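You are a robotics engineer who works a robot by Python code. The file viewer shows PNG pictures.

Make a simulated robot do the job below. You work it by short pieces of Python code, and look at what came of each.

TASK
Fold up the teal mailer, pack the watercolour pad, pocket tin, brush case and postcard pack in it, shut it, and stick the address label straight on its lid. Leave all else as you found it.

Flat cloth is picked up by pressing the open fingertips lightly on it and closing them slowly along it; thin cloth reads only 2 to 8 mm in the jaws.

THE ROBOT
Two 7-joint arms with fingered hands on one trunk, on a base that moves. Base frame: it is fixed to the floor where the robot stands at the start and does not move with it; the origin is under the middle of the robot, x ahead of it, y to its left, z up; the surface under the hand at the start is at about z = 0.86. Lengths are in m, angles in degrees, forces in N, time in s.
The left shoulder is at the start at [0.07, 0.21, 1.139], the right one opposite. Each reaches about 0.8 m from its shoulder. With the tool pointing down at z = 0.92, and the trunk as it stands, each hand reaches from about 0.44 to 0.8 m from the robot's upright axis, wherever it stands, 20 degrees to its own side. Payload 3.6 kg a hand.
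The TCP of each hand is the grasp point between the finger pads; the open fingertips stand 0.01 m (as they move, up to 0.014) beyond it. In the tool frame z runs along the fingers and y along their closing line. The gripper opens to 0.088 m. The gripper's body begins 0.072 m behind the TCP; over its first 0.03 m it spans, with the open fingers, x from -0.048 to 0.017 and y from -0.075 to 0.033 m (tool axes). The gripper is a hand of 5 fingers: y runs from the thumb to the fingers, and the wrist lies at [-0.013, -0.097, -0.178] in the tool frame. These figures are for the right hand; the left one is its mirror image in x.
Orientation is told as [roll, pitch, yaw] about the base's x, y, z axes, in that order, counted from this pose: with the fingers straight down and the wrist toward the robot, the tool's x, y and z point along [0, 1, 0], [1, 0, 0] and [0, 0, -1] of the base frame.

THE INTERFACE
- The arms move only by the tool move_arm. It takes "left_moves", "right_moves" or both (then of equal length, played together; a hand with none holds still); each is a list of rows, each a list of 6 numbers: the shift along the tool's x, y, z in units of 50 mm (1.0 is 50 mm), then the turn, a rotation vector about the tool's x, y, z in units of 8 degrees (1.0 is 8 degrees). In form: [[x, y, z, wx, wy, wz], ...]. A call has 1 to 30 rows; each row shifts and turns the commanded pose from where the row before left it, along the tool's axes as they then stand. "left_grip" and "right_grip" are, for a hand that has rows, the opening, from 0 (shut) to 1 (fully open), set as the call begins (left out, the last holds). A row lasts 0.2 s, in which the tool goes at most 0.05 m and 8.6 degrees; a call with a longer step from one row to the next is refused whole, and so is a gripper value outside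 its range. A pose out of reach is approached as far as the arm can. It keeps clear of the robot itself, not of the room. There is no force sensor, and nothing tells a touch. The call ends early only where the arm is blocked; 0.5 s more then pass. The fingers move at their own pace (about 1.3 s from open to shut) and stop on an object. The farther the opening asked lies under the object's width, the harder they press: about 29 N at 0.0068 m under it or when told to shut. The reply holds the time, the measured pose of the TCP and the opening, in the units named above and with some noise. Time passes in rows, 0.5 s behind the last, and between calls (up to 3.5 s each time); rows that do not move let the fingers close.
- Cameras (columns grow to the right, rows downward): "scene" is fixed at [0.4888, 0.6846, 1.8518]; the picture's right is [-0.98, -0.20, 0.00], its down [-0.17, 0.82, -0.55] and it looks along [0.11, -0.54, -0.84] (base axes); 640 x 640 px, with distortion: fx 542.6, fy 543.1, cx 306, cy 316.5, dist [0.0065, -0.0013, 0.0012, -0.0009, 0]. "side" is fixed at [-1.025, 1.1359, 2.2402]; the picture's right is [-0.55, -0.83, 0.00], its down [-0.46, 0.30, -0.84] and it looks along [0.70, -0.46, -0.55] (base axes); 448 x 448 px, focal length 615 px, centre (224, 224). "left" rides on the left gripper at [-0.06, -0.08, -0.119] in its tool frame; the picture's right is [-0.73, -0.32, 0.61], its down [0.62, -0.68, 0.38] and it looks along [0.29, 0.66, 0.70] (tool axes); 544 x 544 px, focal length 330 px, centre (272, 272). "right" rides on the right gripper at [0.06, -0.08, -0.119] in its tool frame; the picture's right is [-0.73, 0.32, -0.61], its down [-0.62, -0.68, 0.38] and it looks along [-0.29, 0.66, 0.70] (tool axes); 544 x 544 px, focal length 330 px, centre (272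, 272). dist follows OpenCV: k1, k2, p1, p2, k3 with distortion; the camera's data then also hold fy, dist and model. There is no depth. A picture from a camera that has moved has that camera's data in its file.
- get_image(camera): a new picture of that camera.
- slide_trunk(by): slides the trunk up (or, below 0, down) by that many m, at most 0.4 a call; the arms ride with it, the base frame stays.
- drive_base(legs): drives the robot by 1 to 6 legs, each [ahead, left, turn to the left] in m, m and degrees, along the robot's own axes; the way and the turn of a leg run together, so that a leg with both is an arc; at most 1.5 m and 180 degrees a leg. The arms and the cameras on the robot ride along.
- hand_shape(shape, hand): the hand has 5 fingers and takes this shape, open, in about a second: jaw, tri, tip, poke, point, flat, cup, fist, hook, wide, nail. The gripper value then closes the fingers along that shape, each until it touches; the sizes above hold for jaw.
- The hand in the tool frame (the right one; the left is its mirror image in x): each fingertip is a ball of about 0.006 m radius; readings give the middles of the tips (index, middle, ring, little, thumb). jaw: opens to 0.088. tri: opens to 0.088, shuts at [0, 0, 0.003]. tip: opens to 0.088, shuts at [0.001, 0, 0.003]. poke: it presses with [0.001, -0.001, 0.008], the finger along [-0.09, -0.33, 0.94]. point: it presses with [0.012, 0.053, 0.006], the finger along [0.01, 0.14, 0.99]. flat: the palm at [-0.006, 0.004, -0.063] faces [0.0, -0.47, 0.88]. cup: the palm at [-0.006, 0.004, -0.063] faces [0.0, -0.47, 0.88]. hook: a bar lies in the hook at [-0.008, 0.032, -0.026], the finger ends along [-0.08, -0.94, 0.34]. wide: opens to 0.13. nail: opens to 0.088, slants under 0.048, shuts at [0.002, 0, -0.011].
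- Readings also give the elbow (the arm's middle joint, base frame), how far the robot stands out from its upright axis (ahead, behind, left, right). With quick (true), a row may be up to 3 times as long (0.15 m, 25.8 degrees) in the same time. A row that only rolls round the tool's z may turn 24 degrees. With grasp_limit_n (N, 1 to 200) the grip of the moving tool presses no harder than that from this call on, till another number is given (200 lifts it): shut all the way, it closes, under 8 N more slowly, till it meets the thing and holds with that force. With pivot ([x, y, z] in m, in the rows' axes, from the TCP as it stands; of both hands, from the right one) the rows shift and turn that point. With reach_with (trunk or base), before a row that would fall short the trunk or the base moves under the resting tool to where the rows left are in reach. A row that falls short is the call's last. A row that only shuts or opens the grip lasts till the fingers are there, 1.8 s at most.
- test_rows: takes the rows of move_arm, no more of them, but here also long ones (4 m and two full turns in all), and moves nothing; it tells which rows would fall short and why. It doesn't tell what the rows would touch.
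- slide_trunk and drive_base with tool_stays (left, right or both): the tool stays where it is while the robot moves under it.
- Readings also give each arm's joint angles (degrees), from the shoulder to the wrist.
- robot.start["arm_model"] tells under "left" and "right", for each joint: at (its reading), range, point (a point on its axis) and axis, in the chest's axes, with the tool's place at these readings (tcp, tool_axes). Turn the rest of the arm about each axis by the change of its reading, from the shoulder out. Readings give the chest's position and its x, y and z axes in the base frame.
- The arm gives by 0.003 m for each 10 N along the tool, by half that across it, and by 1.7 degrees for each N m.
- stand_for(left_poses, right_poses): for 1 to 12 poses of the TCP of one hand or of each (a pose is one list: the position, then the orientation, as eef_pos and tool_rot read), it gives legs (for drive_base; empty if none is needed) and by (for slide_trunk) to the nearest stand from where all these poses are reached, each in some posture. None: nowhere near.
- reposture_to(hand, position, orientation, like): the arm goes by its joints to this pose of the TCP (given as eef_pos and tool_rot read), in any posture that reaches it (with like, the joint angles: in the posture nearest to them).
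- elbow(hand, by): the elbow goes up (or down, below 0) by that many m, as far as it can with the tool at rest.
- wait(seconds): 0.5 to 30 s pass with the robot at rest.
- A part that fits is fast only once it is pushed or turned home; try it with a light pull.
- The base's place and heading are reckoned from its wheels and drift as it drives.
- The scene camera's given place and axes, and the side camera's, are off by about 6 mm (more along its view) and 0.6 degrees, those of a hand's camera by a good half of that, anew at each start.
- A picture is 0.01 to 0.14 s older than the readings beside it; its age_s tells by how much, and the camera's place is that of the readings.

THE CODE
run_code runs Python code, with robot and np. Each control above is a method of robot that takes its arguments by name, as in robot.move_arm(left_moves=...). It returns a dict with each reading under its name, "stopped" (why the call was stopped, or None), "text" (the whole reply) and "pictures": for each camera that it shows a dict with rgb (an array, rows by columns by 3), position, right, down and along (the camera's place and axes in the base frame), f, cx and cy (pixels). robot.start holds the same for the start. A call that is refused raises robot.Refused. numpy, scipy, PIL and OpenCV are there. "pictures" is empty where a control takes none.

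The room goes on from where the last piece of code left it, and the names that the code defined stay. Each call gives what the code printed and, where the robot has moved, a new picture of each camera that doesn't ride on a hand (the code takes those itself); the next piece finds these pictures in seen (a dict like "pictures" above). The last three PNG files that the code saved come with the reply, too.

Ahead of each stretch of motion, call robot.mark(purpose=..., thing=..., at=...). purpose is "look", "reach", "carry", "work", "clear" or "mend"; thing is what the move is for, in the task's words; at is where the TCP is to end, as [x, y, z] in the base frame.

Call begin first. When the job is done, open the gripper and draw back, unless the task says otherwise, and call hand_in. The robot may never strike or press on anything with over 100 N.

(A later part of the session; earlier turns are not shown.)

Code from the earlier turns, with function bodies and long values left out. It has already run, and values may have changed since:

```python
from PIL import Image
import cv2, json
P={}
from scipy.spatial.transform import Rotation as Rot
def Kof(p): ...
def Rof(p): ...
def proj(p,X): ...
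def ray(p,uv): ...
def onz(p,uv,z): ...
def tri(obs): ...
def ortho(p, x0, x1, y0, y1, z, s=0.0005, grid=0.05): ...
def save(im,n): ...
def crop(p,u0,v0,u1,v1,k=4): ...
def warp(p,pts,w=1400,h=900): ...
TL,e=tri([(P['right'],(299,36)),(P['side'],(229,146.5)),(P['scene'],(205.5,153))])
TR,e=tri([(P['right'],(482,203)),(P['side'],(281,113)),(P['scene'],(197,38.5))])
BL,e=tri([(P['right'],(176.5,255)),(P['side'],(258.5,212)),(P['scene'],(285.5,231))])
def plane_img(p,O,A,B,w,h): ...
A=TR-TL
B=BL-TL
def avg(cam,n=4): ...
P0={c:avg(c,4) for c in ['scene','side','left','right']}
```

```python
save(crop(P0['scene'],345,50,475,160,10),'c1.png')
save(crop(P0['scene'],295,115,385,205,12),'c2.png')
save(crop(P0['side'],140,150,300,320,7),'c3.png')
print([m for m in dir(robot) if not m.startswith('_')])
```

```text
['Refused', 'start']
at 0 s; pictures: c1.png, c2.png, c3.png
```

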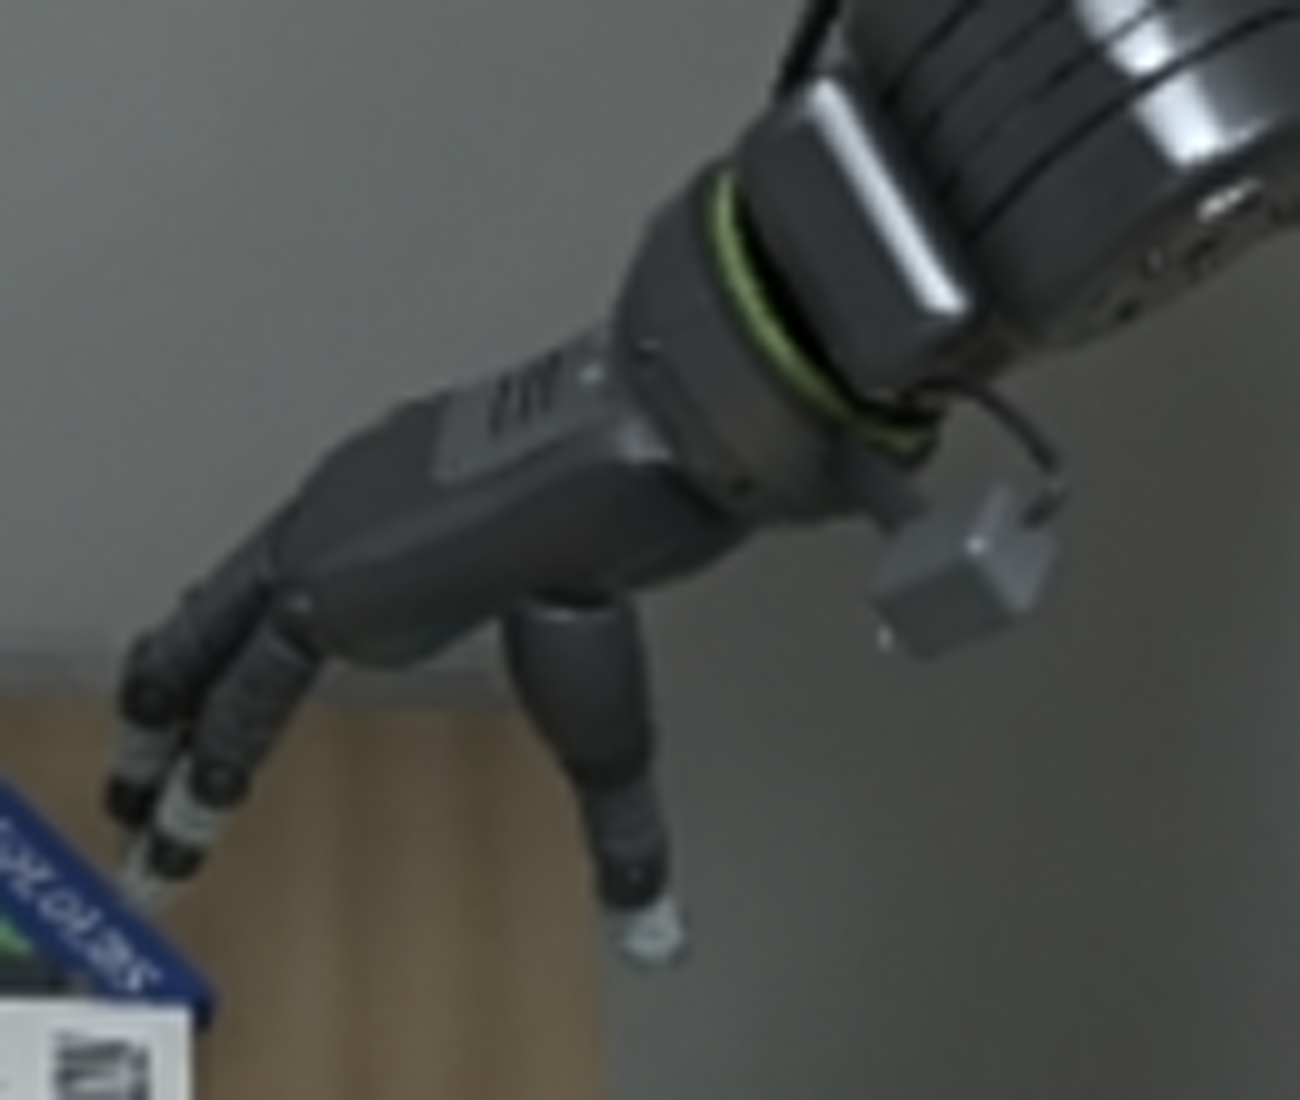

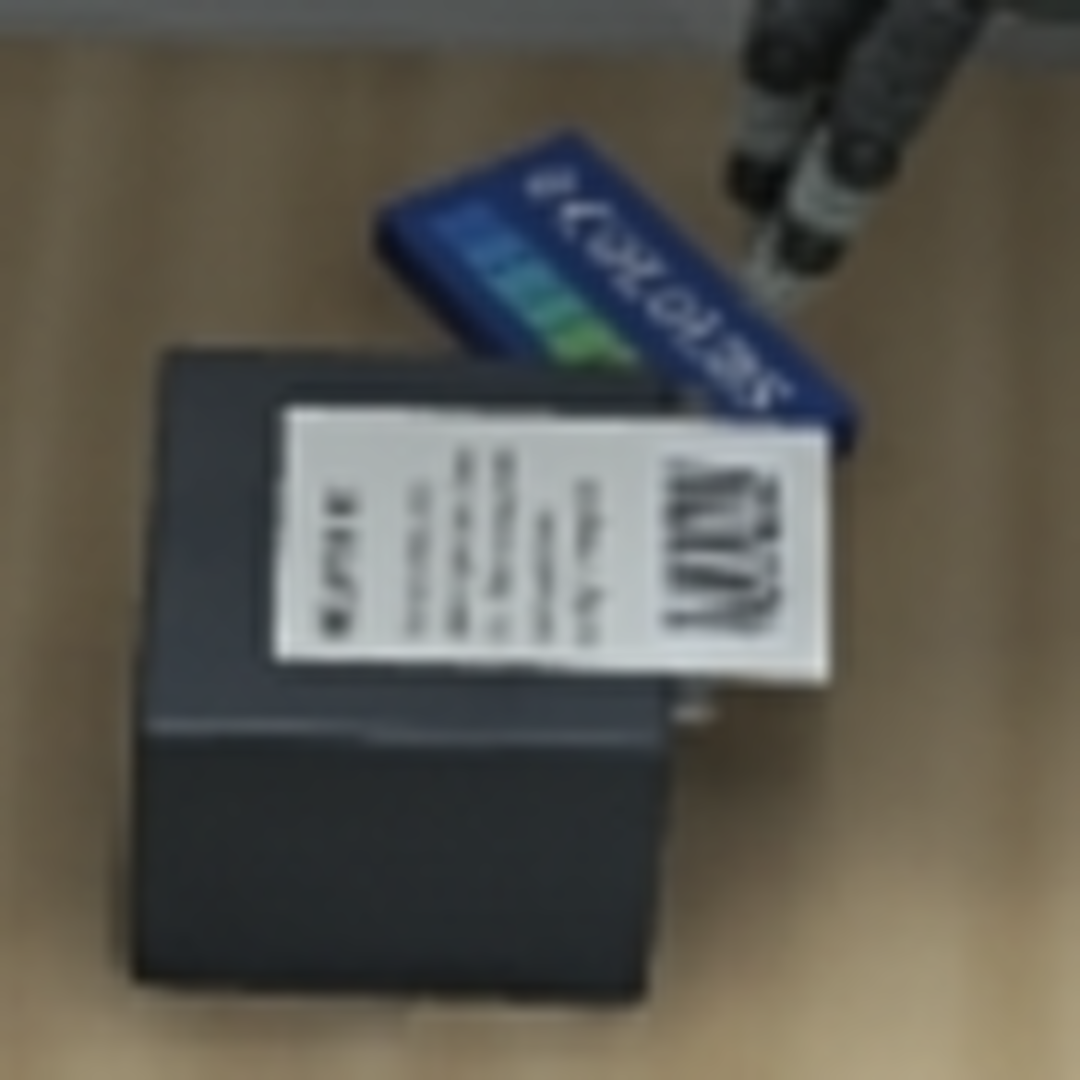

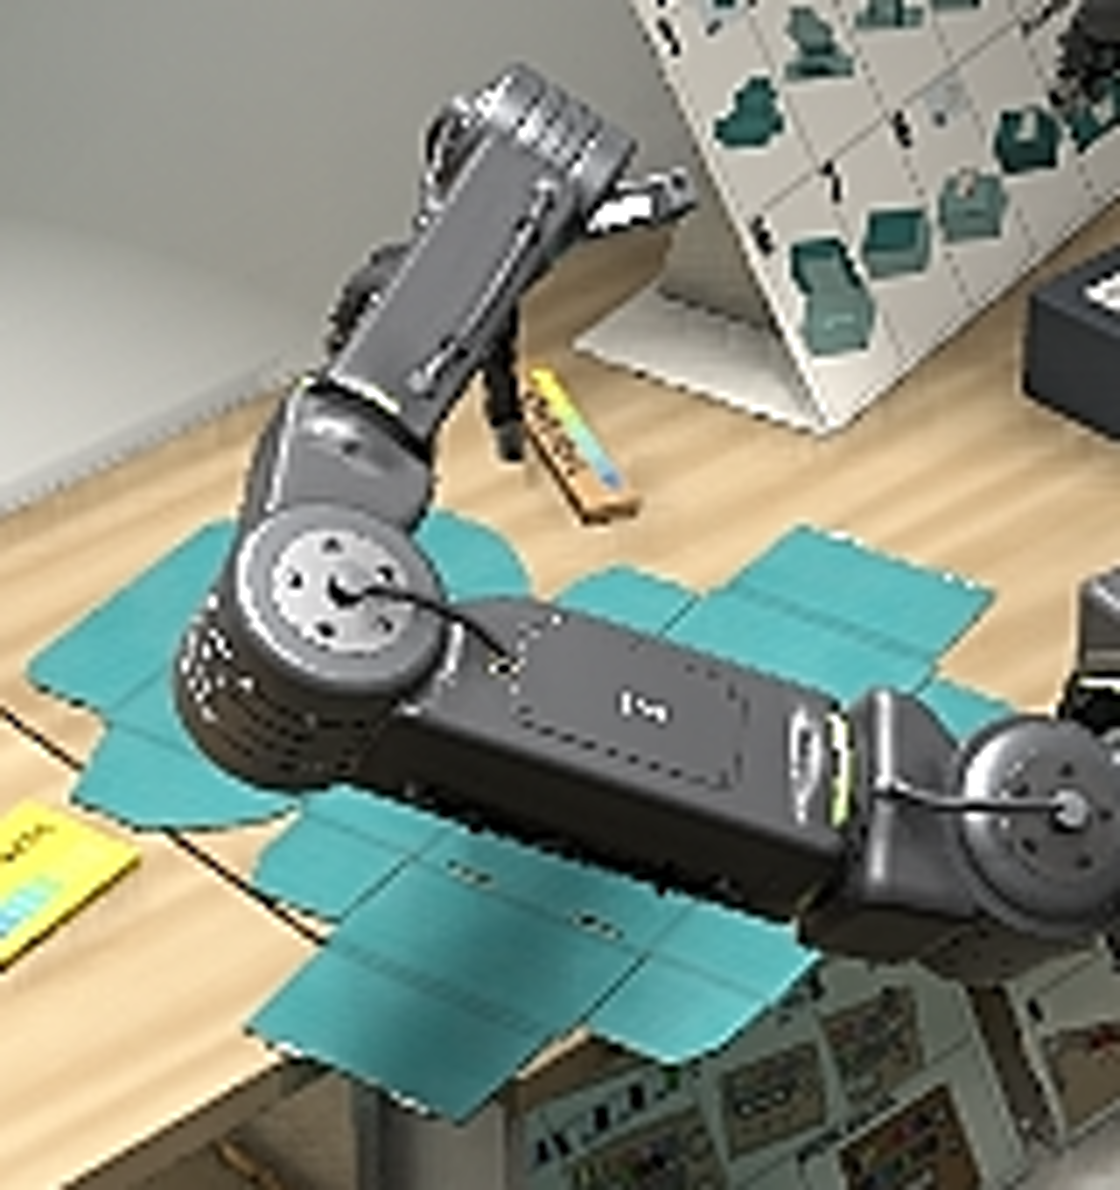

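```python
from scipy.optimize import least_squares
def o2w(cr,x1,y1,z=0.862,s=0.0005): return np.array([x1-cr[1]*s,y1-cr[0]*s,z])
Lp=dict(lidL=(194,367),lidR=(569,204),RW1=(712,207),RW2=(749,293),LW1=(98,477),LW2=(137,565),BLe1=(185,718),BLe2=(218,675),BRe1=(831,432),BRe2=(778,429),slitL=(351,765),slitR=(754,587),sl1=(386,826),sl2=(448,965),inLf=(70,906))
Sp=dict(lidL=(208,375),lidR=(587,216),RW1=(736,220),RW2=(769,305),LW1=(110,484),LW2=(147,570),BLe1=(193,727),BLe2=(226,684),BRe1=(850,450),BRe2=(798,443),slitL=(355,777),slitR=(768,601),sl1=(394,838),sl2=(453,978),inLf=(74,913),inLn=(175,1153),inRf=(1067,495),inRn=(1168,737))
Rp=dict(RW1=(84,313),RW2=(124,405),BRe1=(205,544),inRf=(423,587),inRn=(530,831))
OBS=[]  # (picture, cam, name, uv)
for k,c in Lp.items(): OBS.append((P0['left'],'left',k,proj(P0['left'],o2w(c,.9,.42))))
for k,c in Sp.items(): OBS.append((P0['scene'],'scene',k,proj(P0['scene'],o2w(c,.9,.42))))
for k,c in Rp.items(): OBS.append((P0['right'],'right',k,proj(P0['right'],o2w(c,.95,.1))))
for k,c in dict(inRf=(800,527),inRn=(995,594),inLf=(245,1031),inLn=(459,1121)).items():
    OBS.append((P0['side'],'side',k,np.array([140+(c[0]+.5)/7-.5,150+(c[1]+.5)/7-.5])))
for k,l in dict(TL=[('right',(299,36)),('side',(228.6,146.3)),('scene',(205.5,153))],TR=[('right',(481.6,203)),('side',(280.6,112.8)),('scene',(196.7,38.2))],BL=[('right',(176,255)),('side',(257.6,212)),('scene',(285.5,231))]).items():
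    for c,uv in l:
        if k=='TL' and c=='scene': continue
        OBS.append((P0[c],c,'x'+k,np.array(uv,float)))
R0=np.array([[0,1,0],[1,0,0],[0,0,-1.]]).T
def rpy2R(r): return Rot.from_euler('xyz',r,degrees=True).as_matrix()@R0
def R2rpy(R): return Rot.from_matrix(R@R0.T).as_euler('xyz',degrees=True)
st=robot.start
KNOWN=[]
tipR=np.array(st['right_eef_pos'])+rpy2R(st['right_tool_rot'])@np.array([0,-.05,.001])
KNOWN.append((P0['scene'],'scene',tipR,np.array([345+65.0,50+93.0])))
KNOWN.append((P0['side'],'side',tipR,np.array([220+88.3,105+69.2])))
CAL={c:np.zeros(6) for c in ['scene','side','left','right']}
def cor(p,cam,x=None):
    x=CAL[cam] if x is None else x
    q=dict(p);R=Rof(p);U,_,Vt=np.linalg.svd(R);R=U@Vt
    q['position']=p['position']+R.T@x[:3]
    R2=Rot.from_rotvec(x[3:]).as_matrix().T@R
    q['right'],q['down'],q['along']=R2
    return q
def bundle(zprior=(0.862,0.004)):
    global PT,ZB
    names=sorted({o[2] for o in OBS}); cams=list(CAL)
    X0=[]
    for n in names:
        ob=[(cor(o[0],o[1]),o[3]) for o in OBS if o[2]==n]
        X0.append(tri(ob)[0] if n[0]=='x' else onz(ob[0][0],ob[0][1],0.862))
    x0=np.r_[np.concatenate([CAL[c] for c in cams]),0.862,np.ravel(X0)]
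    def res(x):
        C={c:x[6*i:6*i+6] for i,c in enumerate(cams)};z=x[24];X=x[25:].reshape(-1,3);r=[]
        cache={}
        def g(p,c):
            if id(p) not in cache: cache[id(p)]=cor(p,c,C[c])
            return cache[id(p)]
        for p,c,n,uv in OBS: r+=list((proj(g(p,c),X[names.index(n)])-uv)/0.6)
        for p,c,W,uv in KNOWN: r+=list((proj(g(p,c),W)-uv)/0.7)
        for i,n in enumerate(names):
            if n[0]!='x': r.append((X[i,2]-z)/0.0005)
        for c in cams:
            k=1 if c in('scene','side') else .55
            r+=list(C[c][:3]/(np.array([.005,.005,.009])*k))+list(C[c][3:]/np.radians(.5*k))
        r.append((z-zprior[0])/zprior[1])
        return np.array(r)
    s=least_squares(res,x0,loss='soft_l1',x_scale=0.005)
    for i,c in enumerate(cams): CAL[c]=s.x[6*i:6*i+6]
    ZB=s.x[24];PT={n:s.x[25+3*i:28+3*i] for i,n in enumerate(names)}
    print('rms',np.sqrt(np.mean(s.fun**2)),'z',ZB)
    for c in cams: print(c,np.round(CAL[c][:3]*1000,1),np.round(np.degrees(CAL[c][3:]),2))
bundle()
d=(PT['slitL']-PT['slitR'])+(PT['lidL']-PT['lidR'])+(PT['inLf']-PT['inRf'])+(PT['inLn']-PT['inRn'])
yaw=np.degrees(np.arctan2(-d[0],d[1]));O=(PT['inLf']+PT['inRf']+PT['inLn']+PT['inRn'])/4
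print(yaw,O)
def Rz(a): return Rot.from_euler('z',a,degrees=True).as_matrix()
for n in PT: print(n,np.round(Rz(yaw).T@(PT[n]-O)*1000,1))
def borth(p,O,yaw,u0,u1,v0,v1,w=0,s=0.0005,grid=0.05):
    q=dict(p);R=Rz(yaw);q['position']=R.T@(p['position']-O)
    for k in['right','down','along']: q[k]=R.T@p[k]
    return ortho(q,u0,u1,v0,v1,w,s,grid)
a=borth(cor(P0['left'],'left'),O,yaw,-.18,.37,-.3,.3,s=0.0004);b=borth(cor(P0['scene'],'scene'),O,yaw,-.18,.37,-.3,.3,s=0.0004)
m=(a.sum(2)<10)|(cv2.dilate((a.sum(2)<10).astype(np.uint8),np.ones((9,9)))>0)
a[m]=b[m];save(a,'c1.png')
```

```text
rms 0.41365550241441906 z 0.8604121646277374
scene [-0.6 -1.3 -0.5] [-0.08 -0.24 -0.69]
side [-0.6  0.8 -1.9] [ 0.04 -0.34  0.15]
left [ 1.5 -0.9 -4.8] [0.13 0.33 0.02]
right [ 0.1 -1.7  7.1] [ 0.06 -0.15  0.07]
23.55909629945056 [0.49233232 0.10868918 0.86042597]
BLe1 [128.4 178.4   0. ]
BLe2 [141.7 154.5  -0. ]
BRe1 [ 129.3 -178.4    0. ]
BRe2 [ 141.8 -154.8   -0. ]
LW1 [256.8 169.5   0. ]
LW2 [ 2.091e+02  1.693e+02 -1.000e-01]
RW1 [ 2.577e+02 -1.692e+02  1.000e-01]
RW2 [ 2.102e+02 -1.689e+02 -2.000e-01]
inLf [ 65.1 269.5  -0. ]
inLn [-65.1 269.3   0. ]
inRf [  65.9 -269.3    0. ]
inRn [ -66.  -269.6   -0. ]
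lidL [288. 103.  -0.]
lidR [ 287.6 -103.1   -0. ]
sl1 [ 37.9 107.5   0. ]
sl2 [-38.8 107.3  -0. ]
slitL [ 7.330e+01  1.117e+02 -1.000e-01]
slitR [ 7.380e+01 -1.114e+02 -1.000e-01]
xBL [  98.3 -361.     1.3]
xTL [ 247.7 -365.8  263.9]
xTR [ 234.1 -780.9  264.2]
at 0 s; pictures: c1.png
```

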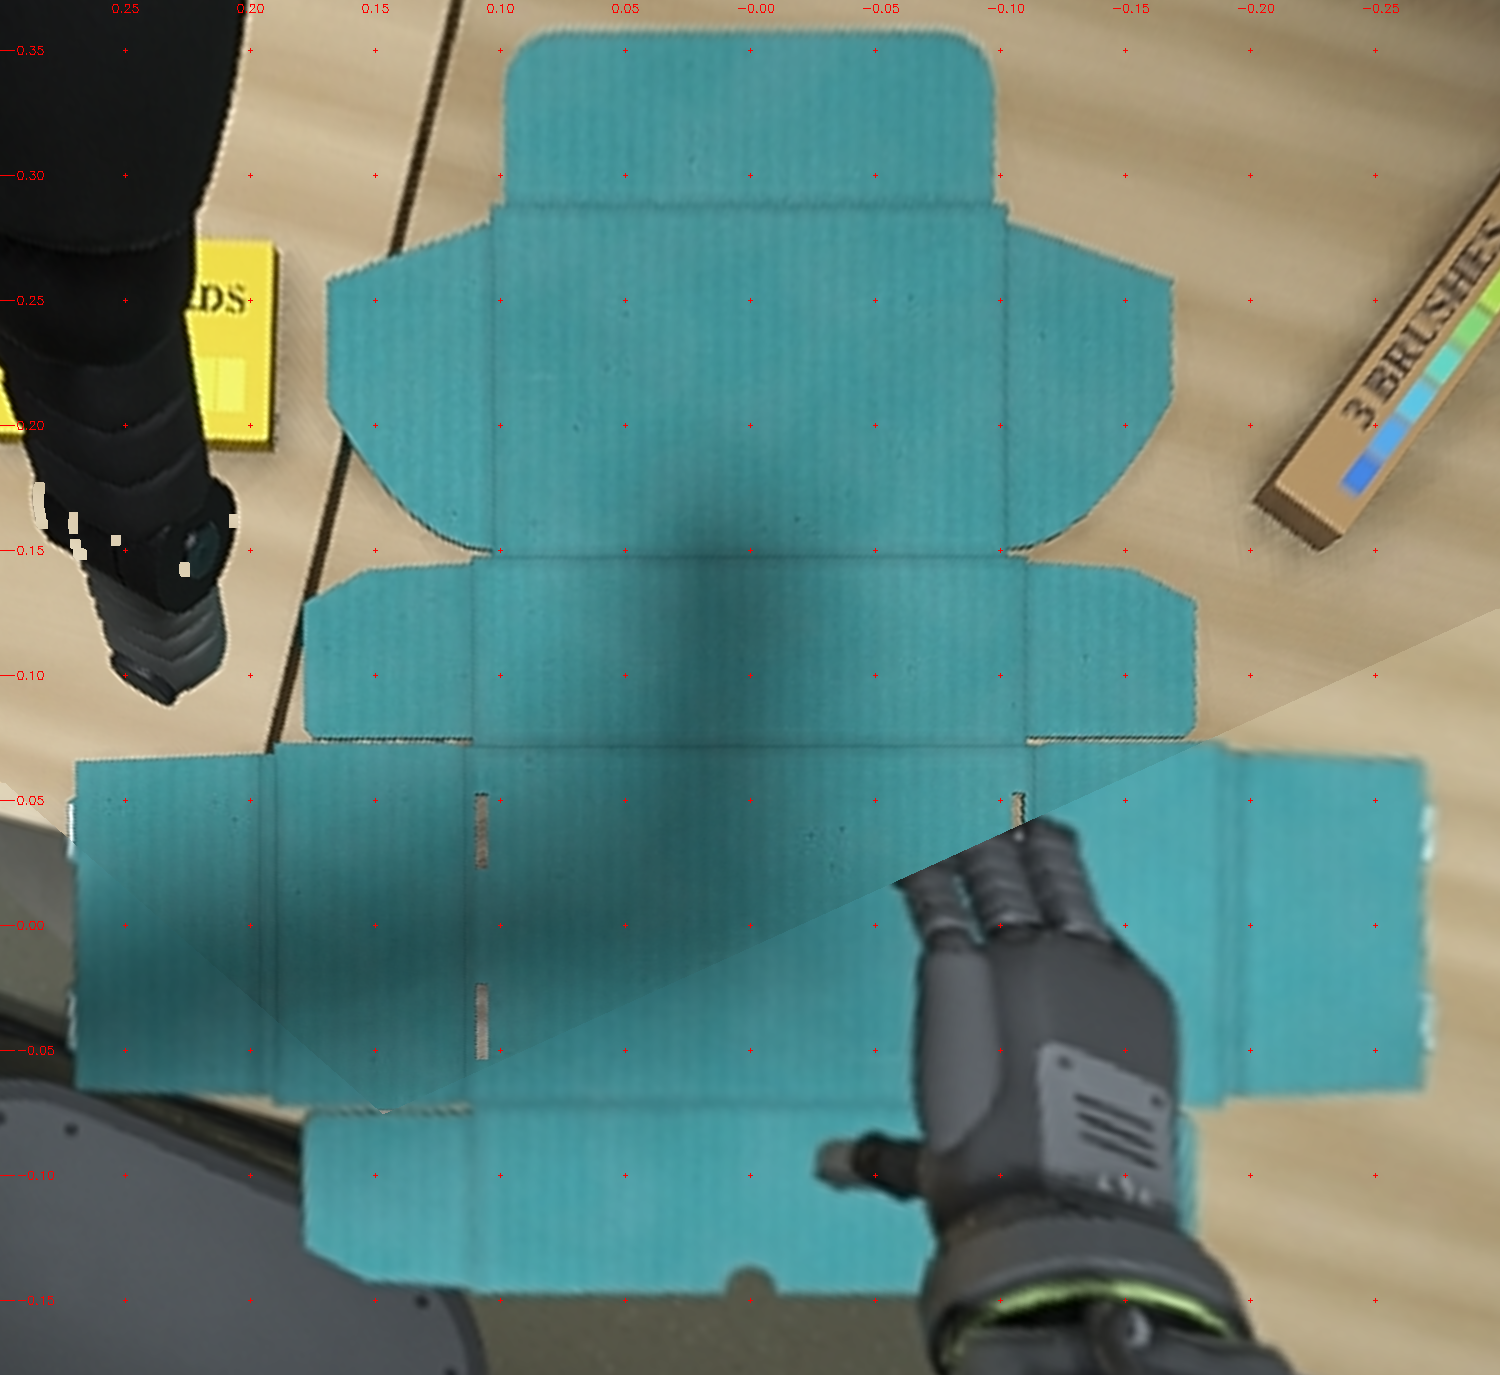

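```python
BO=O.copy();BY=yaw
AM=robot.start['arm_model']
def rodr(a,t):
    K=np.array([[0,-a[2],a[1]],[a[2],0,-a[0]],[-a[1],a[0],0]]);return np.eye(3)+np.sin(t)*K+(1-np.cos(t))*K@K
ARM={}
for h in AM:
    m=AM[h];ax=np.array(m['axis']);ax/=np.linalg.norm(ax,axis=1,keepdims=True)
    Rt=np.array(m['tool_axes']).T;U,_,Vt=np.linalg.svd(Rt)
    ARM[h]=dict(at=np.array(m['at']),ax=ax,pt=np.array(m['point']),tcp=np.array(m['tcp']),R=U@Vt,lo=np.array(m['range'])[:,0],hi=np.array(m['range'])[:,1])
def fk(h,q,full=False):
    a=ARM[h];R=np.eye(3);t=np.zeros(3);pts=[];axs=[]
    for i in range(7):
        pts.append(R@a['pt'][i]+t);axs.append(R@a['ax'][i])
        Ri=rodr(a['ax'][i],np.radians(q[i]-a['at'][i]));t=t+R@(a['pt'][i]-Ri@a['pt'][i]);R=R@Ri
    if full: return R@a['tcp']+t,R@a['R'],np.array(pts),np.array(axs)
    return R@a['tcp']+t,R@a['R']
def ik(h,p,R,stand,q0=None,wc=0.003):
    # stand: x,y,heading,chest z
    Rs=Rz(stand[2]);pc=Rs.T@(np.array(p)-np.array([stand[0],stand[1],stand[3]]));Rc=Rs.T@R
    a=ARM[h];mid=(a['lo']+a['hi'])/2;half=(a['hi']-a['lo'])/2
    q0=np.clip(a['at'] if q0 is None else q0,a['lo']+.5,a['hi']-.5)
    def res(q):
        pp,RR=fk(h,q);return np.r_[(pp-pc),0.2*Rot.from_matrix(RR@Rc.T).as_rotvec(),wc*((q-mid)/half)**4]
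    def jac(q):
        pp,RR,pts,axs=fk(h,q,True);J=np.zeros((13,7))
        J[:3]=np.cross(axs,pp-pts).T*np.pi/180;J[3:6]=0.2*axs.T*np.pi/180;J[6:]=np.diag(wc*4*((q-mid)/half)**3/half);return J
    s=least_squares(res,q0,jac,bounds=(a['lo'],a['hi']),max_nfev=80)
    pp,RR,pts,_=fk(h,s.x,True)
    return s.x,np.linalg.norm(s.fun[:3])+np.linalg.norm(s.fun[3:6]),np.min(np.minimum(s.x-a['lo'],a['hi']-s.x)),pts[3]
def BP(u,v,w): return BO+Rz(BY)@np.array([u,v,w],float)
def ori(yaw=0,fwd=0,side=0,by=None):
    # yaw about up in the blank frame; fwd>0: fingers tilt toward tool +y; side>0: fingers tilt toward tool +x
    return Rz((BY if by is None else by)+yaw)@R0@Rot.from_euler('x',-fwd,degrees=True).as_matrix()@Rot.from_euler('y',side,degrees=True).as_matrix()
print(np.round(ori(0,30,0,by=0),2),np.round(ori(0,0,30,by=0),2))
tests=[('left','front flat',(-.225,.05,0.0),(0,0,0)),('left','front flat -30',(-.21,.09,0.0),(-30,0,0)),('left','hold0',(0,.06,0),(0,0,0)),('left','hold45',(0,.06,0),(-45,-10,0)),('left','hold90',(0,.06,0),(-90,-15,0)),('left','roll90',(0,.11,.03),(-90,0,0)),('left','roll90f45',(0,.09,.05),(-90,45,0)),('left','nail ear',(.11,.16,.01),(-90,25,0)),('left','nail ear60',(.11,.16,.01),(-60,25,0)),('left','lidtop',(.08,.05,.27),(0,20,0)),('left','flat side',(.11,.2,.02),(-90,0,0))]
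for stand in [(0,0,0,1.139),(0,0,0,1.3),(-.02,-.115,23.5,1.139),(-.02,-.115,23.5,1.25),(-.02,-.115,23.5,1.35),(-.07,-.135,23.5,1.2),(0.03,-.09,23.5,1.25)]:
    print(stand)
    for h,n,p,o in tests:
        out=[]
        for hh,sg in(('left',1),('right',-1)):
            q,e,mg,el=ik(hh,BP(p[0],sg*p[1],p[2]),ori(sg*o[0],o[1],o[2]),stand)
            out.append('%s e%4.0f m%3.0f'%(hh[0],e*1000,mg))
        print('  %-15s'%n,*out,np.round(q))
```

```text
[[ 0.    0.87  0.5 ]
 [ 1.    0.    0.  ]
 [ 0.    0.5  -0.87]] [[ 0.    1.    0.  ]
 [ 0.87  0.    0.5 ]
 [ 0.5   0.   -0.87]]
(0, 0, 0, 1.139)
  front flat      l e  22 m  0 r e  15 m  0 [ 108.   13. -132.  144.   33.  -70.  125.]
  front flat -30  l e  91 m  0 r e   0 m  2 [ 74.  52. -99. 142.  41. -57.  47.]
  hold0           l e   0 m  9 r e   0 m 23 [  89.   16. -107.   98.   49.  -58.   76.]
  hold45          l e   0 m 22 r e   0 m 28 [ 84.  16. -98.  82.  86. -53.  -1.]
  hold90          l e   0 m 25 r e   0 m 17 [  89.    5. -105.   65.  116.  -64.  -62.]
  roll90          l e   0 m 30 r e   0 m 13 [ 87.  16. -99.  63. 128. -68. -77.]
  roll90f45       l e   0 m 37 r e   4 m  0 [  72.   15.  -89.   44.  164.  -81. -104.]
  nail ear        l e   0 m 20 r e  86 m  0 [  78.    0. -100.   12.  157.  -81. -109.]
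  nail ear60      l e   0 m 41 r e   5 m 11 [ 72.   0. -55.  13. 116. -69. -91.]
  lidtop          l e   0 m  9 r e   0 m 26 [ 116.   13. -100.   89.   64.  -55.   69.]
  flat side       l e   0 m 22 r e  67 m  1 [  83.   -3.  -92.   11.  126.  -80. -103.]
(0, 0, 0, 1.3)
  front flat      l e  31 m  0 r e   0 m 11 [ -6.  24. -51. 124. -10. -70.  34.]
  front flat -30  l e   0 m 11 r e   0 m 24 [ 29.  46. -78. 120.  23. -48.  26.]
  hold0           l e   0 m  8 r e   0 m 27 [ 54.  13. -89.  79.  24. -54.  60.]
  hold45          l e   0 m 30 r e   0 m 32 [ 59.   9. -87.  63.  70. -48. -15.]
  hold90          l e   0 m 32 r e   0 m 19 [ 65.  -4. -96.  39. 100. -61. -77.]
  roll90          l e   0 m 39 r e   0 m 14 [ 66.   5. -92.  38. 118. -67. -94.]
  roll90f45       l e   0 m 35 r e  48 m  0 [  62.    5. -109.   22.   -0.   81.   56.]
  nail ear        l e   0 m 25 r e 138 m  9 [  66.   -1. -109.   11.  -16.   67.   59.]
  nail ear60      l e   0 m 65 r e  65 m  9 [  63.   -1. -112.   11.   -0.   52.   67.]
  lidtop          l e   0 m  6 r e   0 m 24 [  93.   14. -100.   94.   36.  -57.   79.]
  flat side       l e   0 m 27 r e 107 m  9 [  68.   -3.  -89.   11.  121.  -64. -111.]
(-0.02, -0.115, 23.5, 1.139)
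  front flat      l e   0 m  1 r e   0 m  1 [ 116.    5. -137.  143.   44.  -73.  149.]
  front flat -30  l e   6 m  0 r e   5 m  0 [  85.   51. -112.  144.   31.  -66.   78.]
  hold0           l e   0 m 19 r e   0 m 19 [  94.   26. -113.  100.   49.  -62.   90.]
  hold45          l e   0 m 28 r e   0 m 28 [ 84.  30. -97.  87.  78. -53.  16.]
  hold90          l e   0 m 20 r e   0 m 20 [  88.   22. -103.   71.  110.  -61.  -48.]
  roll90          l e   0 m 20 r e   0 m 20 [ 83.  36. -93.  75. 119. -61. -61.]
  roll90f45       l e   0 m 18 r e   0 m 18 [ 70.  39. -87.  64. -11.  63.  76.]
  nail ear        l e  41 m  0 r e  41 m  0 [  76.   16.  -88.   13.  151.  -81. -104.]
  nail ear60      l e   0 m 38 r e   0 m 27 [ 57.  30. -48.  53. 107. -54. -66.]
  lidtop          l e   0 m 20 r e   0 m 20 [ 122.   22. -111.   90.   63.  -61.   79.]
  flat side       l e  25 m  0 r e  25 m  0 [ 83.  14. -96.  12. 133. -81. -97.]
(-0.02, -0.115, 23.5, 1.25)
  front flat      l e   0 m  1 r e   0 m  1 [  91.    7. -142.  129.   27.  -80.  146.]
  front flat -30  l e   0 m 13 r e   0 m 13 [ 45.  51. -91. 131.  12. -63.  64.]
  hold0           l e   0 m 20 r e   0 m 20 [  71.   25. -103.   88.   32.  -61.   86.]
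  hold45          l e   0 m 32 r e   0 m 32 [ 66.  26. -89.  76.  66. -49.  10.]
  hold90          l e   0 m 24 r e   0 m 24 [ 72.  17. -96.  59. 100. -57. -55.]
  roll90          l e   0 m 23 r e   0 m 23 [ 68.  31. -86.  65. 112. -58. -70.]
  roll90f45       l e   0 m  8 r e   0 m  8 [ 61.  26. -91.  39.  -7.  73.  62.]
  nail ear        l e  75 m  9 r e  76 m  9 [  68.   14. -108.   11.   -8.   71.   64.]
  nail ear60      l e   0 m 19 r e   0 m 18 [ 61.  19. -76.  20. -32.  53.  80.]
  lidtop          l e   0 m 19 r e   0 m 19 [ 108.   24. -111.   95.   46.  -62.   90.]
  flat side       l e  49 m  9 r e  49 m  9 [  71.   13.  -82.   11.  120.  -71. -103.]
(-0.02, -0.115, 23.5, 1.35)
  front flat      l e   1 m  0 r e   1 m  0 [  57.   23. -124.  111.    5.  -81.  120.]
  front flat -30  l e   0 m 30 r e   0 m 30 [ 13.  42. -65. 113.   3. -51.  45.]
  hold0           l e   0 m 27 r e   0 m 27 [ 47.  19. -82.  70.  15. -54.  73.]
  hold45          l e   0 m 38 r e   0 m 38 [ 51.  17. -77.  57.  60. -43.  -5.]
  hold90          l e   0 m 25 r e   0 m 25 [ 58.   4. -84.  30.  94. -56. -74.]
  roll90          l e   0 m 23 r e   0 m 23 [ 56.  20. -78.  43. 108. -58. -86.]
  roll90f45       l e  36 m  0 r e  37 m  0 [ 52.  12. -87.  12.  -9.  81.  53.]
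  nail ear        l e 121 m  9 r e 122 m  9 [  61.   13. -110.   11.   -4.   61.   56.]
  nail ear60      l e  52 m  9 r e  52 m  9 [  56.   13. -101.   11.    2.   46.   63.]
  lidtop          l e   0 m 18 r e   0 m 18 [  91.   24. -107.   93.   29.  -63.   93.]
  flat side       l e  87 m  9 r e  88 m  9 [  62.   12.  -79.   11.  119.  -59. -108.]
(-0.07, -0.135, 23.5, 1.2)
  front flat      l e   0 m  7 r e   0 m  7 [  99.   16. -135.  128.   34.  -74.  133.]
  front flat -30  l e   0 m 15 r e   0 m 15 [ 65.  50. -98. 129.  27. -60.  64.]
  hold0           l e   0 m 23 r e   0 m 23 [  77.   22. -101.   80.   43.  -58.   77.]
  hold45          l e   0 m 30 r e   0 m 30 [ 74.  21. -90.  64.  79. -51.  -1.]
  hold90          l e   0 m 16 r e   0 m 16 [ 78.   8. -98.  37. 111. -65. -67.]
  roll90          l e   0 m 15 r e   0 m 15 [ 76.  22. -90.  46. 121. -66. -78.]
  roll90f45       l e  11 m  0 r e  11 m  0 [ 69.  18. -97.  22.  -1.  81.  67.]
  nail ear        l e 108 m  9 r e 109 m  9 [  74.   14. -107.   11.  -10.   69.   69.]
  nail ear60      l e  29 m  9 r e  30 m  9 [  71.   14. -101.   11.   -9.   53.   81.]
  lidtop          l e   0 m 22 r e   0 m 22 [ 107.   20. -105.   78.   53.  -59.   74.]
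  flat side       l e  88 m  9 r e  89 m  9 [  77.   12.  -85.   11.  122.  -69. -100.]
(0.03, -0.09, 23.5, 1.25)
  front flat      l e  13 m  0 r e  16 m  0 [  95.   -6. -147.  135.   32.  -81.  161.]
  front flat -30  l e   0 m  5 r e   0 m  5 [ 25.  53. -80. 139.   3. -68.  59.]
  hold0           l e   0 m 15 r e   0 m 15 [  75.   28. -111.  102.   29.  -66.   98.]
  hold45          l e   0 m 30 r e   0 m 30 [ 65.  33. -91.  93.  57. -51.  22.]
  hold90          l e   0 m 27 r e   0 m 27 [ 71.  26. -97.  79.  91. -54. -41.]
  roll90          l e   0 m 28 r e   0 m 28 [ 65.  40. -86.  84. 105. -53. -60.]
  roll90f45       l e   0 m 21 r e   0 m 20 [ 55.  40. -85.  65. -12.  61.  64.]
  nail ear        l e  25 m  3 r e  26 m  0 [  62.   16.  -63.   12.  128.  -81. -113.]
  nail ear60      l e   0 m 45 r e   0 m 44 [ 53.  38. -73.  58. -41.  37.  93.]
  lidtop          l e   0 m 16 r e   0 m 16 [ 116.   26. -119.  110.   46.  -65.  101.]
  flat side       l e   0 m  9 r e   0 m  8 [ 70.  20. -86.  23. 124. -73. -98.]
at 0 s; pictures: none, as the robot has not moved
```

```python
S=cor(P0['scene'],'scene');D=cor(P0['side'],'side')
a=np.hstack([ortho(S,-.4,.6,-.8,.5,z,s=0.002,grid=.1) for z in(0.0,0.2)]);b=np.hstack([ortho(S,-.4,.6,-.8,.5,z,s=0.002,grid=.1) for z in(0.3,0.45)])
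save(np.clip(np.vstack([a,b])*1.6,0,255).astype(np.uint8),'c1.png')
save(np.clip(crop(P0['side'],180,260,448,448,5)*1.4,0,255).astype(np.uint8),'c2.png')
print(onz(S,[[380,490],[384,638],[404,125],[411,245]],0.859))
```

```text
[[ 0.41492972  0.38341598  0.859     ]
 [ 0.37653039  0.61002497  0.859     ]
 [ 0.49241574 -0.65342646  0.859     ]
 [ 0.42367628 -0.20925247  0.859     ]]
at 0 s; pictures: c1.png, c2.png
```

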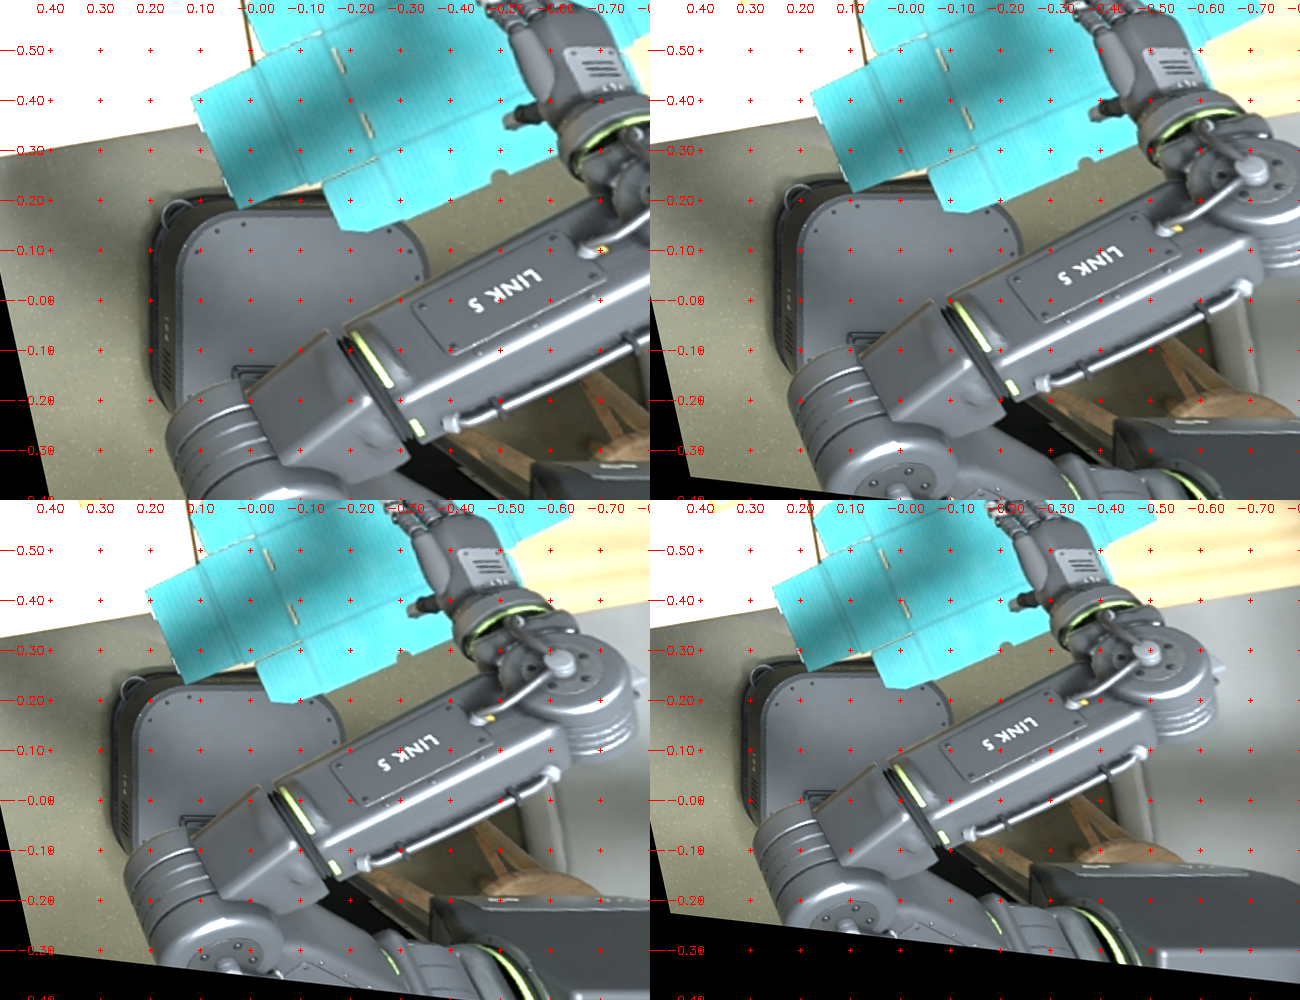

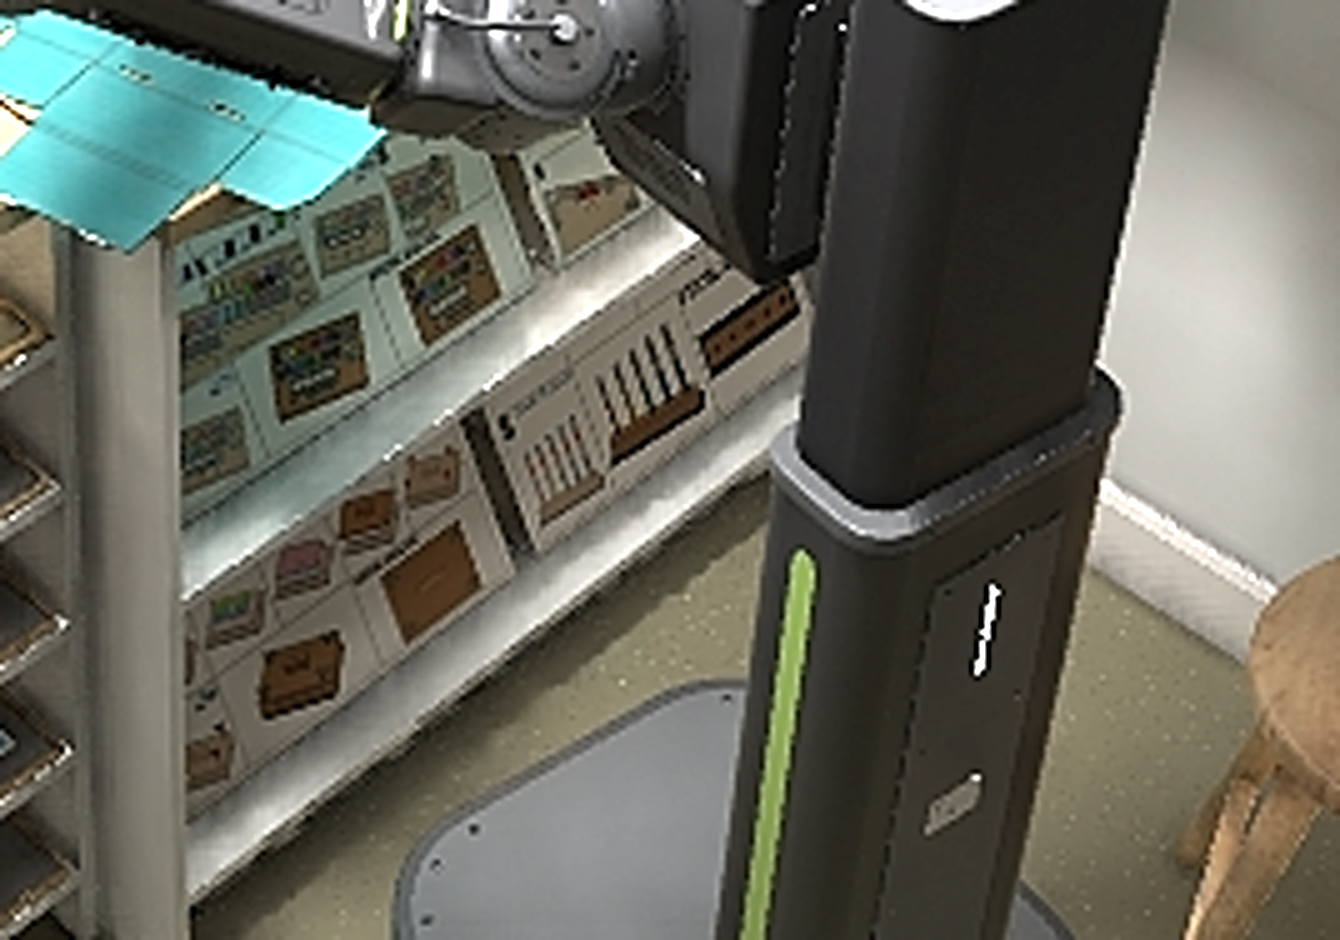

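```python
save(np.clip(crop(P0['scene'],500,255,620,420,7)*2.0,0,255).astype(np.uint8),'c1.png')
print(onz(D,[417,432],0),onz(D,[429.6,390],0.45),onz(D,[429.6,390],0.6),onz(S,[558,300],0.45),onz(S,[558,300],0.6))
print(onz(S,[[532,324],[559,384]],0))
print(onz(D,[[400,358],[430,377]],0.08), onz(S,[[520,238],[420,232]],0.859))
```

```text
[-0.02597469 -0.51938061  0.        ] [-0.122583   -0.37133622  0.45      ] [-0.19829296 -0.24493726  0.6       ] [-0.08242526 -0.45022717  0.45      ] [-0.02126779 -0.32895774  0.6       ]
[[-0.15855613 -0.66862203  0.        ]
 [-0.25541984 -0.41501397  0.        ]]
[[ 0.27729656 -0.72041979  0.08      ]
 [ 0.11592627 -0.74545632  0.08      ]] [[ 0.16777629 -0.28890278  0.859     ]
 [ 0.40674233 -0.2556136   0.859     ]]
at 0 s; pictures: c1.png
```

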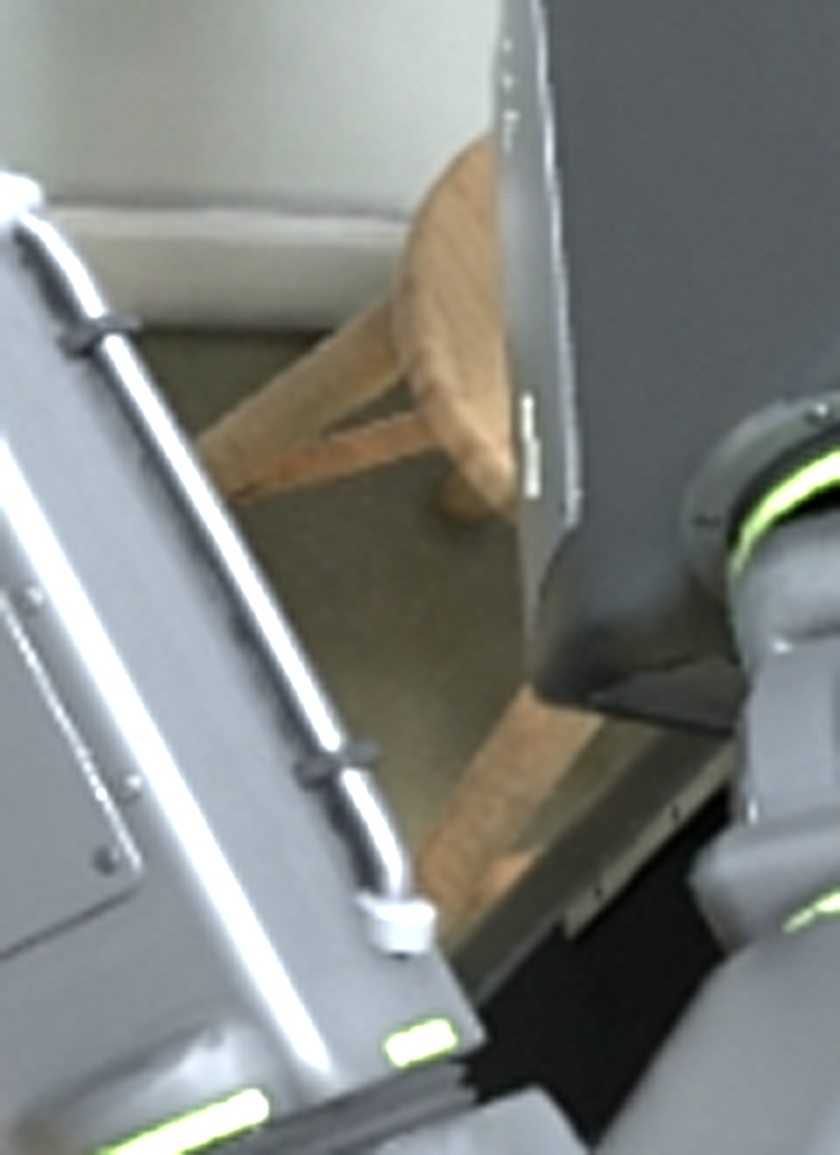

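```python
def tcp_for(pt,R,off): return np.array(pt)-R@np.array(off)
TH=np.array([0,-.05,.001])
for cz in (1.139,1.22,1.3):
    stand=(0,0,0,cz);print(cz)
    for f in (30,40,50):
        for yw in (0,20,35):
            R=ori(yw,f);q,e,mg,el=ik('right',tcp_for(BP(-.144,.01,-.02),R,TH),R,stand)
            print('  Rthumb f%d y%d e%3.0f m%3.0f'%(f,yw,e*1000,mg),np.round(q))
    for yw in (-45,-60,-75,-90):
        R=ori(yw,0);q,e,mg,el=ik('left',tcp_for(BP(.17,.09,.012),R,[0,.089,-.016]),R,stand)
        print('  Lflat lid y%d e%3.0f m%3.0f'%(yw,e*1000,mg),np.round(q))
    for yw in (-30,-45,-60):
        R=ori(yw,0);q,e,mg,el=ik('left',tcp_for(BP(-.135,.06,-.02),R,[0,.089,-.016]),R,stand)
        print('  Lflat front y%d e%3.0f m%3.0f'%(yw,e*1000,mg),np.round(q))
```

```text
1.139
  Rthumb f30 y0 e  0 m 17 [ -4.   0. -48. 127. -27. -61.  22.]
  Rthumb f30 y20 e  0 m 16 [ 21.  21. -62. 128.  -3. -57.  34.]
  Rthumb f30 y35 e  0 m 18 [ 36.  30. -71. 126.  13. -44.  33.]
  Rthumb f40 y0 e  0 m 17 [ -4.   8. -53. 127. -37. -51.  35.]
  Rthumb f40 y20 e  0 m 15 [ 17.  26. -64. 129. -16. -45.  43.]
  Rthumb f40 y35 e  0 m 18 [ 20.  29. -60. 126.  12. -33.  21.]
  Rthumb f50 y0 e  0 m 18 [ -3.  14. -57. 126. -54. -44.  53.]
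  Rthumb f50 y20 e  0 m 17 [  9.  26. -59. 127. -30. -31.  49.]
  Rthumb f50 y35 e  0 m 19 [ 13.  31. -57. 125.   6. -18.  22.]
  Lflat lid y-45 e  0 m 35 [ 63.  68. -76. 105.  66. -46.  20.]
  Lflat lid y-60 e  0 m 35 [ 63.  67. -73.  94.  87. -46. -14.]
  Lflat lid y-75 e  0 m 28 [ 67.  63. -76.  80. 106. -53. -45.]
  Lflat lid y-90 e  0 m 18 [ 75.  55. -85.  62. 121. -63. -71.]
  Lflat front y-30 e 77 m  0 [ 102.    3. -147.  144.   33.  -81.  151.]
  Lflat front y-45 e 81 m  0 [ 36.  65. -80. 144.  20. -64.  63.]
  Lflat front y-60 e 55 m  0 [ -5.  70. -33. 144.  38. -52.  26.]
1.22
  Rthumb f30 y0 e  0 m 28 [ -1.  10. -54. 116. -34. -51.  41.]
  Rthumb f30 y20 e  0 m 27 [ 17.  24. -66. 117. -13. -43.  42.]
  Rthumb f30 y35 e  0 m 30 [ 19.  26. -63. 114.  14. -33.  16.]
  Rthumb f40 y0 e  0 m 29 [ -2.  14. -58. 115. -50. -44.  57.]
  Rthumb f40 y20 e  0 m 28 [  9.  25. -62. 116. -27. -30.  48.]
  Rthumb f40 y35 e  0 m 30 [ 13.  28. -60. 114.  11. -19.  14.]
  Rthumb f50 y0 e  0 m 32 [ -2.  17. -60. 112. -72. -40.  77.]
  Rthumb f50 y20 e  0 m 31 [  2.  25. -58. 113. -56. -18.  71.]
  Rthumb f50 y35 e  0 m 33 [  9.  29. -59. 111. -12.  -4.  35.]
  Lflat lid y-45 e  0 m 41 [ 46.  63. -67.  97.  58. -40.  18.]
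  Lflat lid y-60 e  0 m 40 [ 47.  61. -64.  87.  83. -41. -20.]
  Lflat lid y-75 e  0 m 31 [ 52.  56. -65.  72. 102. -50. -52.]
  Lflat lid y-90 e  0 m 20 [ 62.  48. -75.  52. 117. -61. -79.]
  Lflat front y-30 e  0 m  1 [-40.  10. -22. 143. -17. -66.  17.]
  Lflat front y-45 e  0 m  1 [-16.  53. -44. 143.  -4. -64.  47.]
  Lflat front y-60 e  0 m  4 [  8.  70. -64. 140.   6. -49.  48.]
1.3
  Rthumb f30 y0 e  0 m 36 [  3.  13. -60. 101. -45. -43.  62.]
  Rthumb f30 y20 e  0 m 42 [ 11.  21. -65. 102. -24. -29.  48.]
  Rthumb f30 y35 e  0 m 44 [ 14.  23. -64. 100.  14. -19.  10.]
  Rthumb f40 y0 e  0 m 38 [  1.  15. -62.  99. -67. -39.  81.]
  Rthumb f40 y20 e  0 m 44 [  5.  21. -61. 100. -52. -18.  70.]
  Rthumb f40 y35 e  0 m 46 [ 11.  25. -63.  98.   1.  -4.  21.]
  Rthumb f50 y0 e  0 m 39 [  1.  16. -66.  94. -89. -42. 102.]
  Rthumb f50 y20 e  0 m 48 [ 14.  26. -76.  96. -91. -30. 116.]
  Rthumb f50 y35 e  0 m 48 [  9.  25. -62.  93.  18.  11.   2.]
  Lflat lid y-45 e  0 m 47 [ 34.  54. -60.  86.  54. -34.  11.]
  Lflat lid y-60 e  0 m 43 [ 35.  51. -54.  74.  81. -38. -31.]
  Lflat lid y-75 e  0 m 32 [ 42.  46. -55.  58.  99. -49. -64.]
  Lflat lid y-90 e  0 m 18 [ 55.  35. -64.  28. 114. -63. -94.]
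  Lflat front y-30 e  0 m 17 [-30.  28. -34. 127. -22. -58.  44.]
  Lflat front y-45 e  0 m 17 [-12.  51. -53. 127. -13. -53.  55.]
  Lflat front y-60 e  0 m 19 [  1.  61. -63. 125.  -2. -40.  47.]
at 0 s; pictures: none, as the robot has not moved
```

```python
r=robot.get_image(camera='right');print([k for k in r]);
RD=[robot.get_image(camera='side') for _ in range(10)]
if 'left_eef_pos' in RD[0]:
    for k in['left_eef_pos','left_tool_rot','right_eef_pos','right_tool_rot','left_fingertips']:
        a=np.array([x[k] for x in RD]);print(k,np.round(a.mean(0),4),np.round(a.std(0),4).max())
p=P0['right'];Rt=rpy2R(st['right_tool_rot']);pt=np.array(st['right_eef_pos'])
def intool(uv,x):
    d=Rt.T@ray(p,np.array(uv)/2-.25)[0];o=Rt.T@(p['position']-pt);return np.round(o+d*(x-o[0])/d[0],4)
for n,uv,x in[('itip',(578,528),.005),('dip',(598,502),.012),('pip',(632,484),.013),('mcp',(745,470),.016),('ttip',(432,935),0),('tip',(468,868),.008),('tmcp',(610,790),.012),('tbase',(830,640),.015)]: print(n,intool(uv,x))
save(crop(P0['right'],190,215,380,500,5),'c1.png')
```

```text
['stopped', 'text', 'taken', 'pictures']
itip [ 0.005   0.0429 -0.0027]
dip [ 0.012   0.0341 -0.0218]
pip [ 0.013   0.0299 -0.0357]
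mcp [ 0.016   0.0042 -0.072 ]
ttip [ 0.     -0.0575 -0.0033]
tip [ 0.008  -0.0507 -0.0214]
tmcp [ 0.012  -0.0444 -0.0557]
tbase [ 0.015  -0.0341 -0.0873]
at 0 s; pictures: c1.png
```

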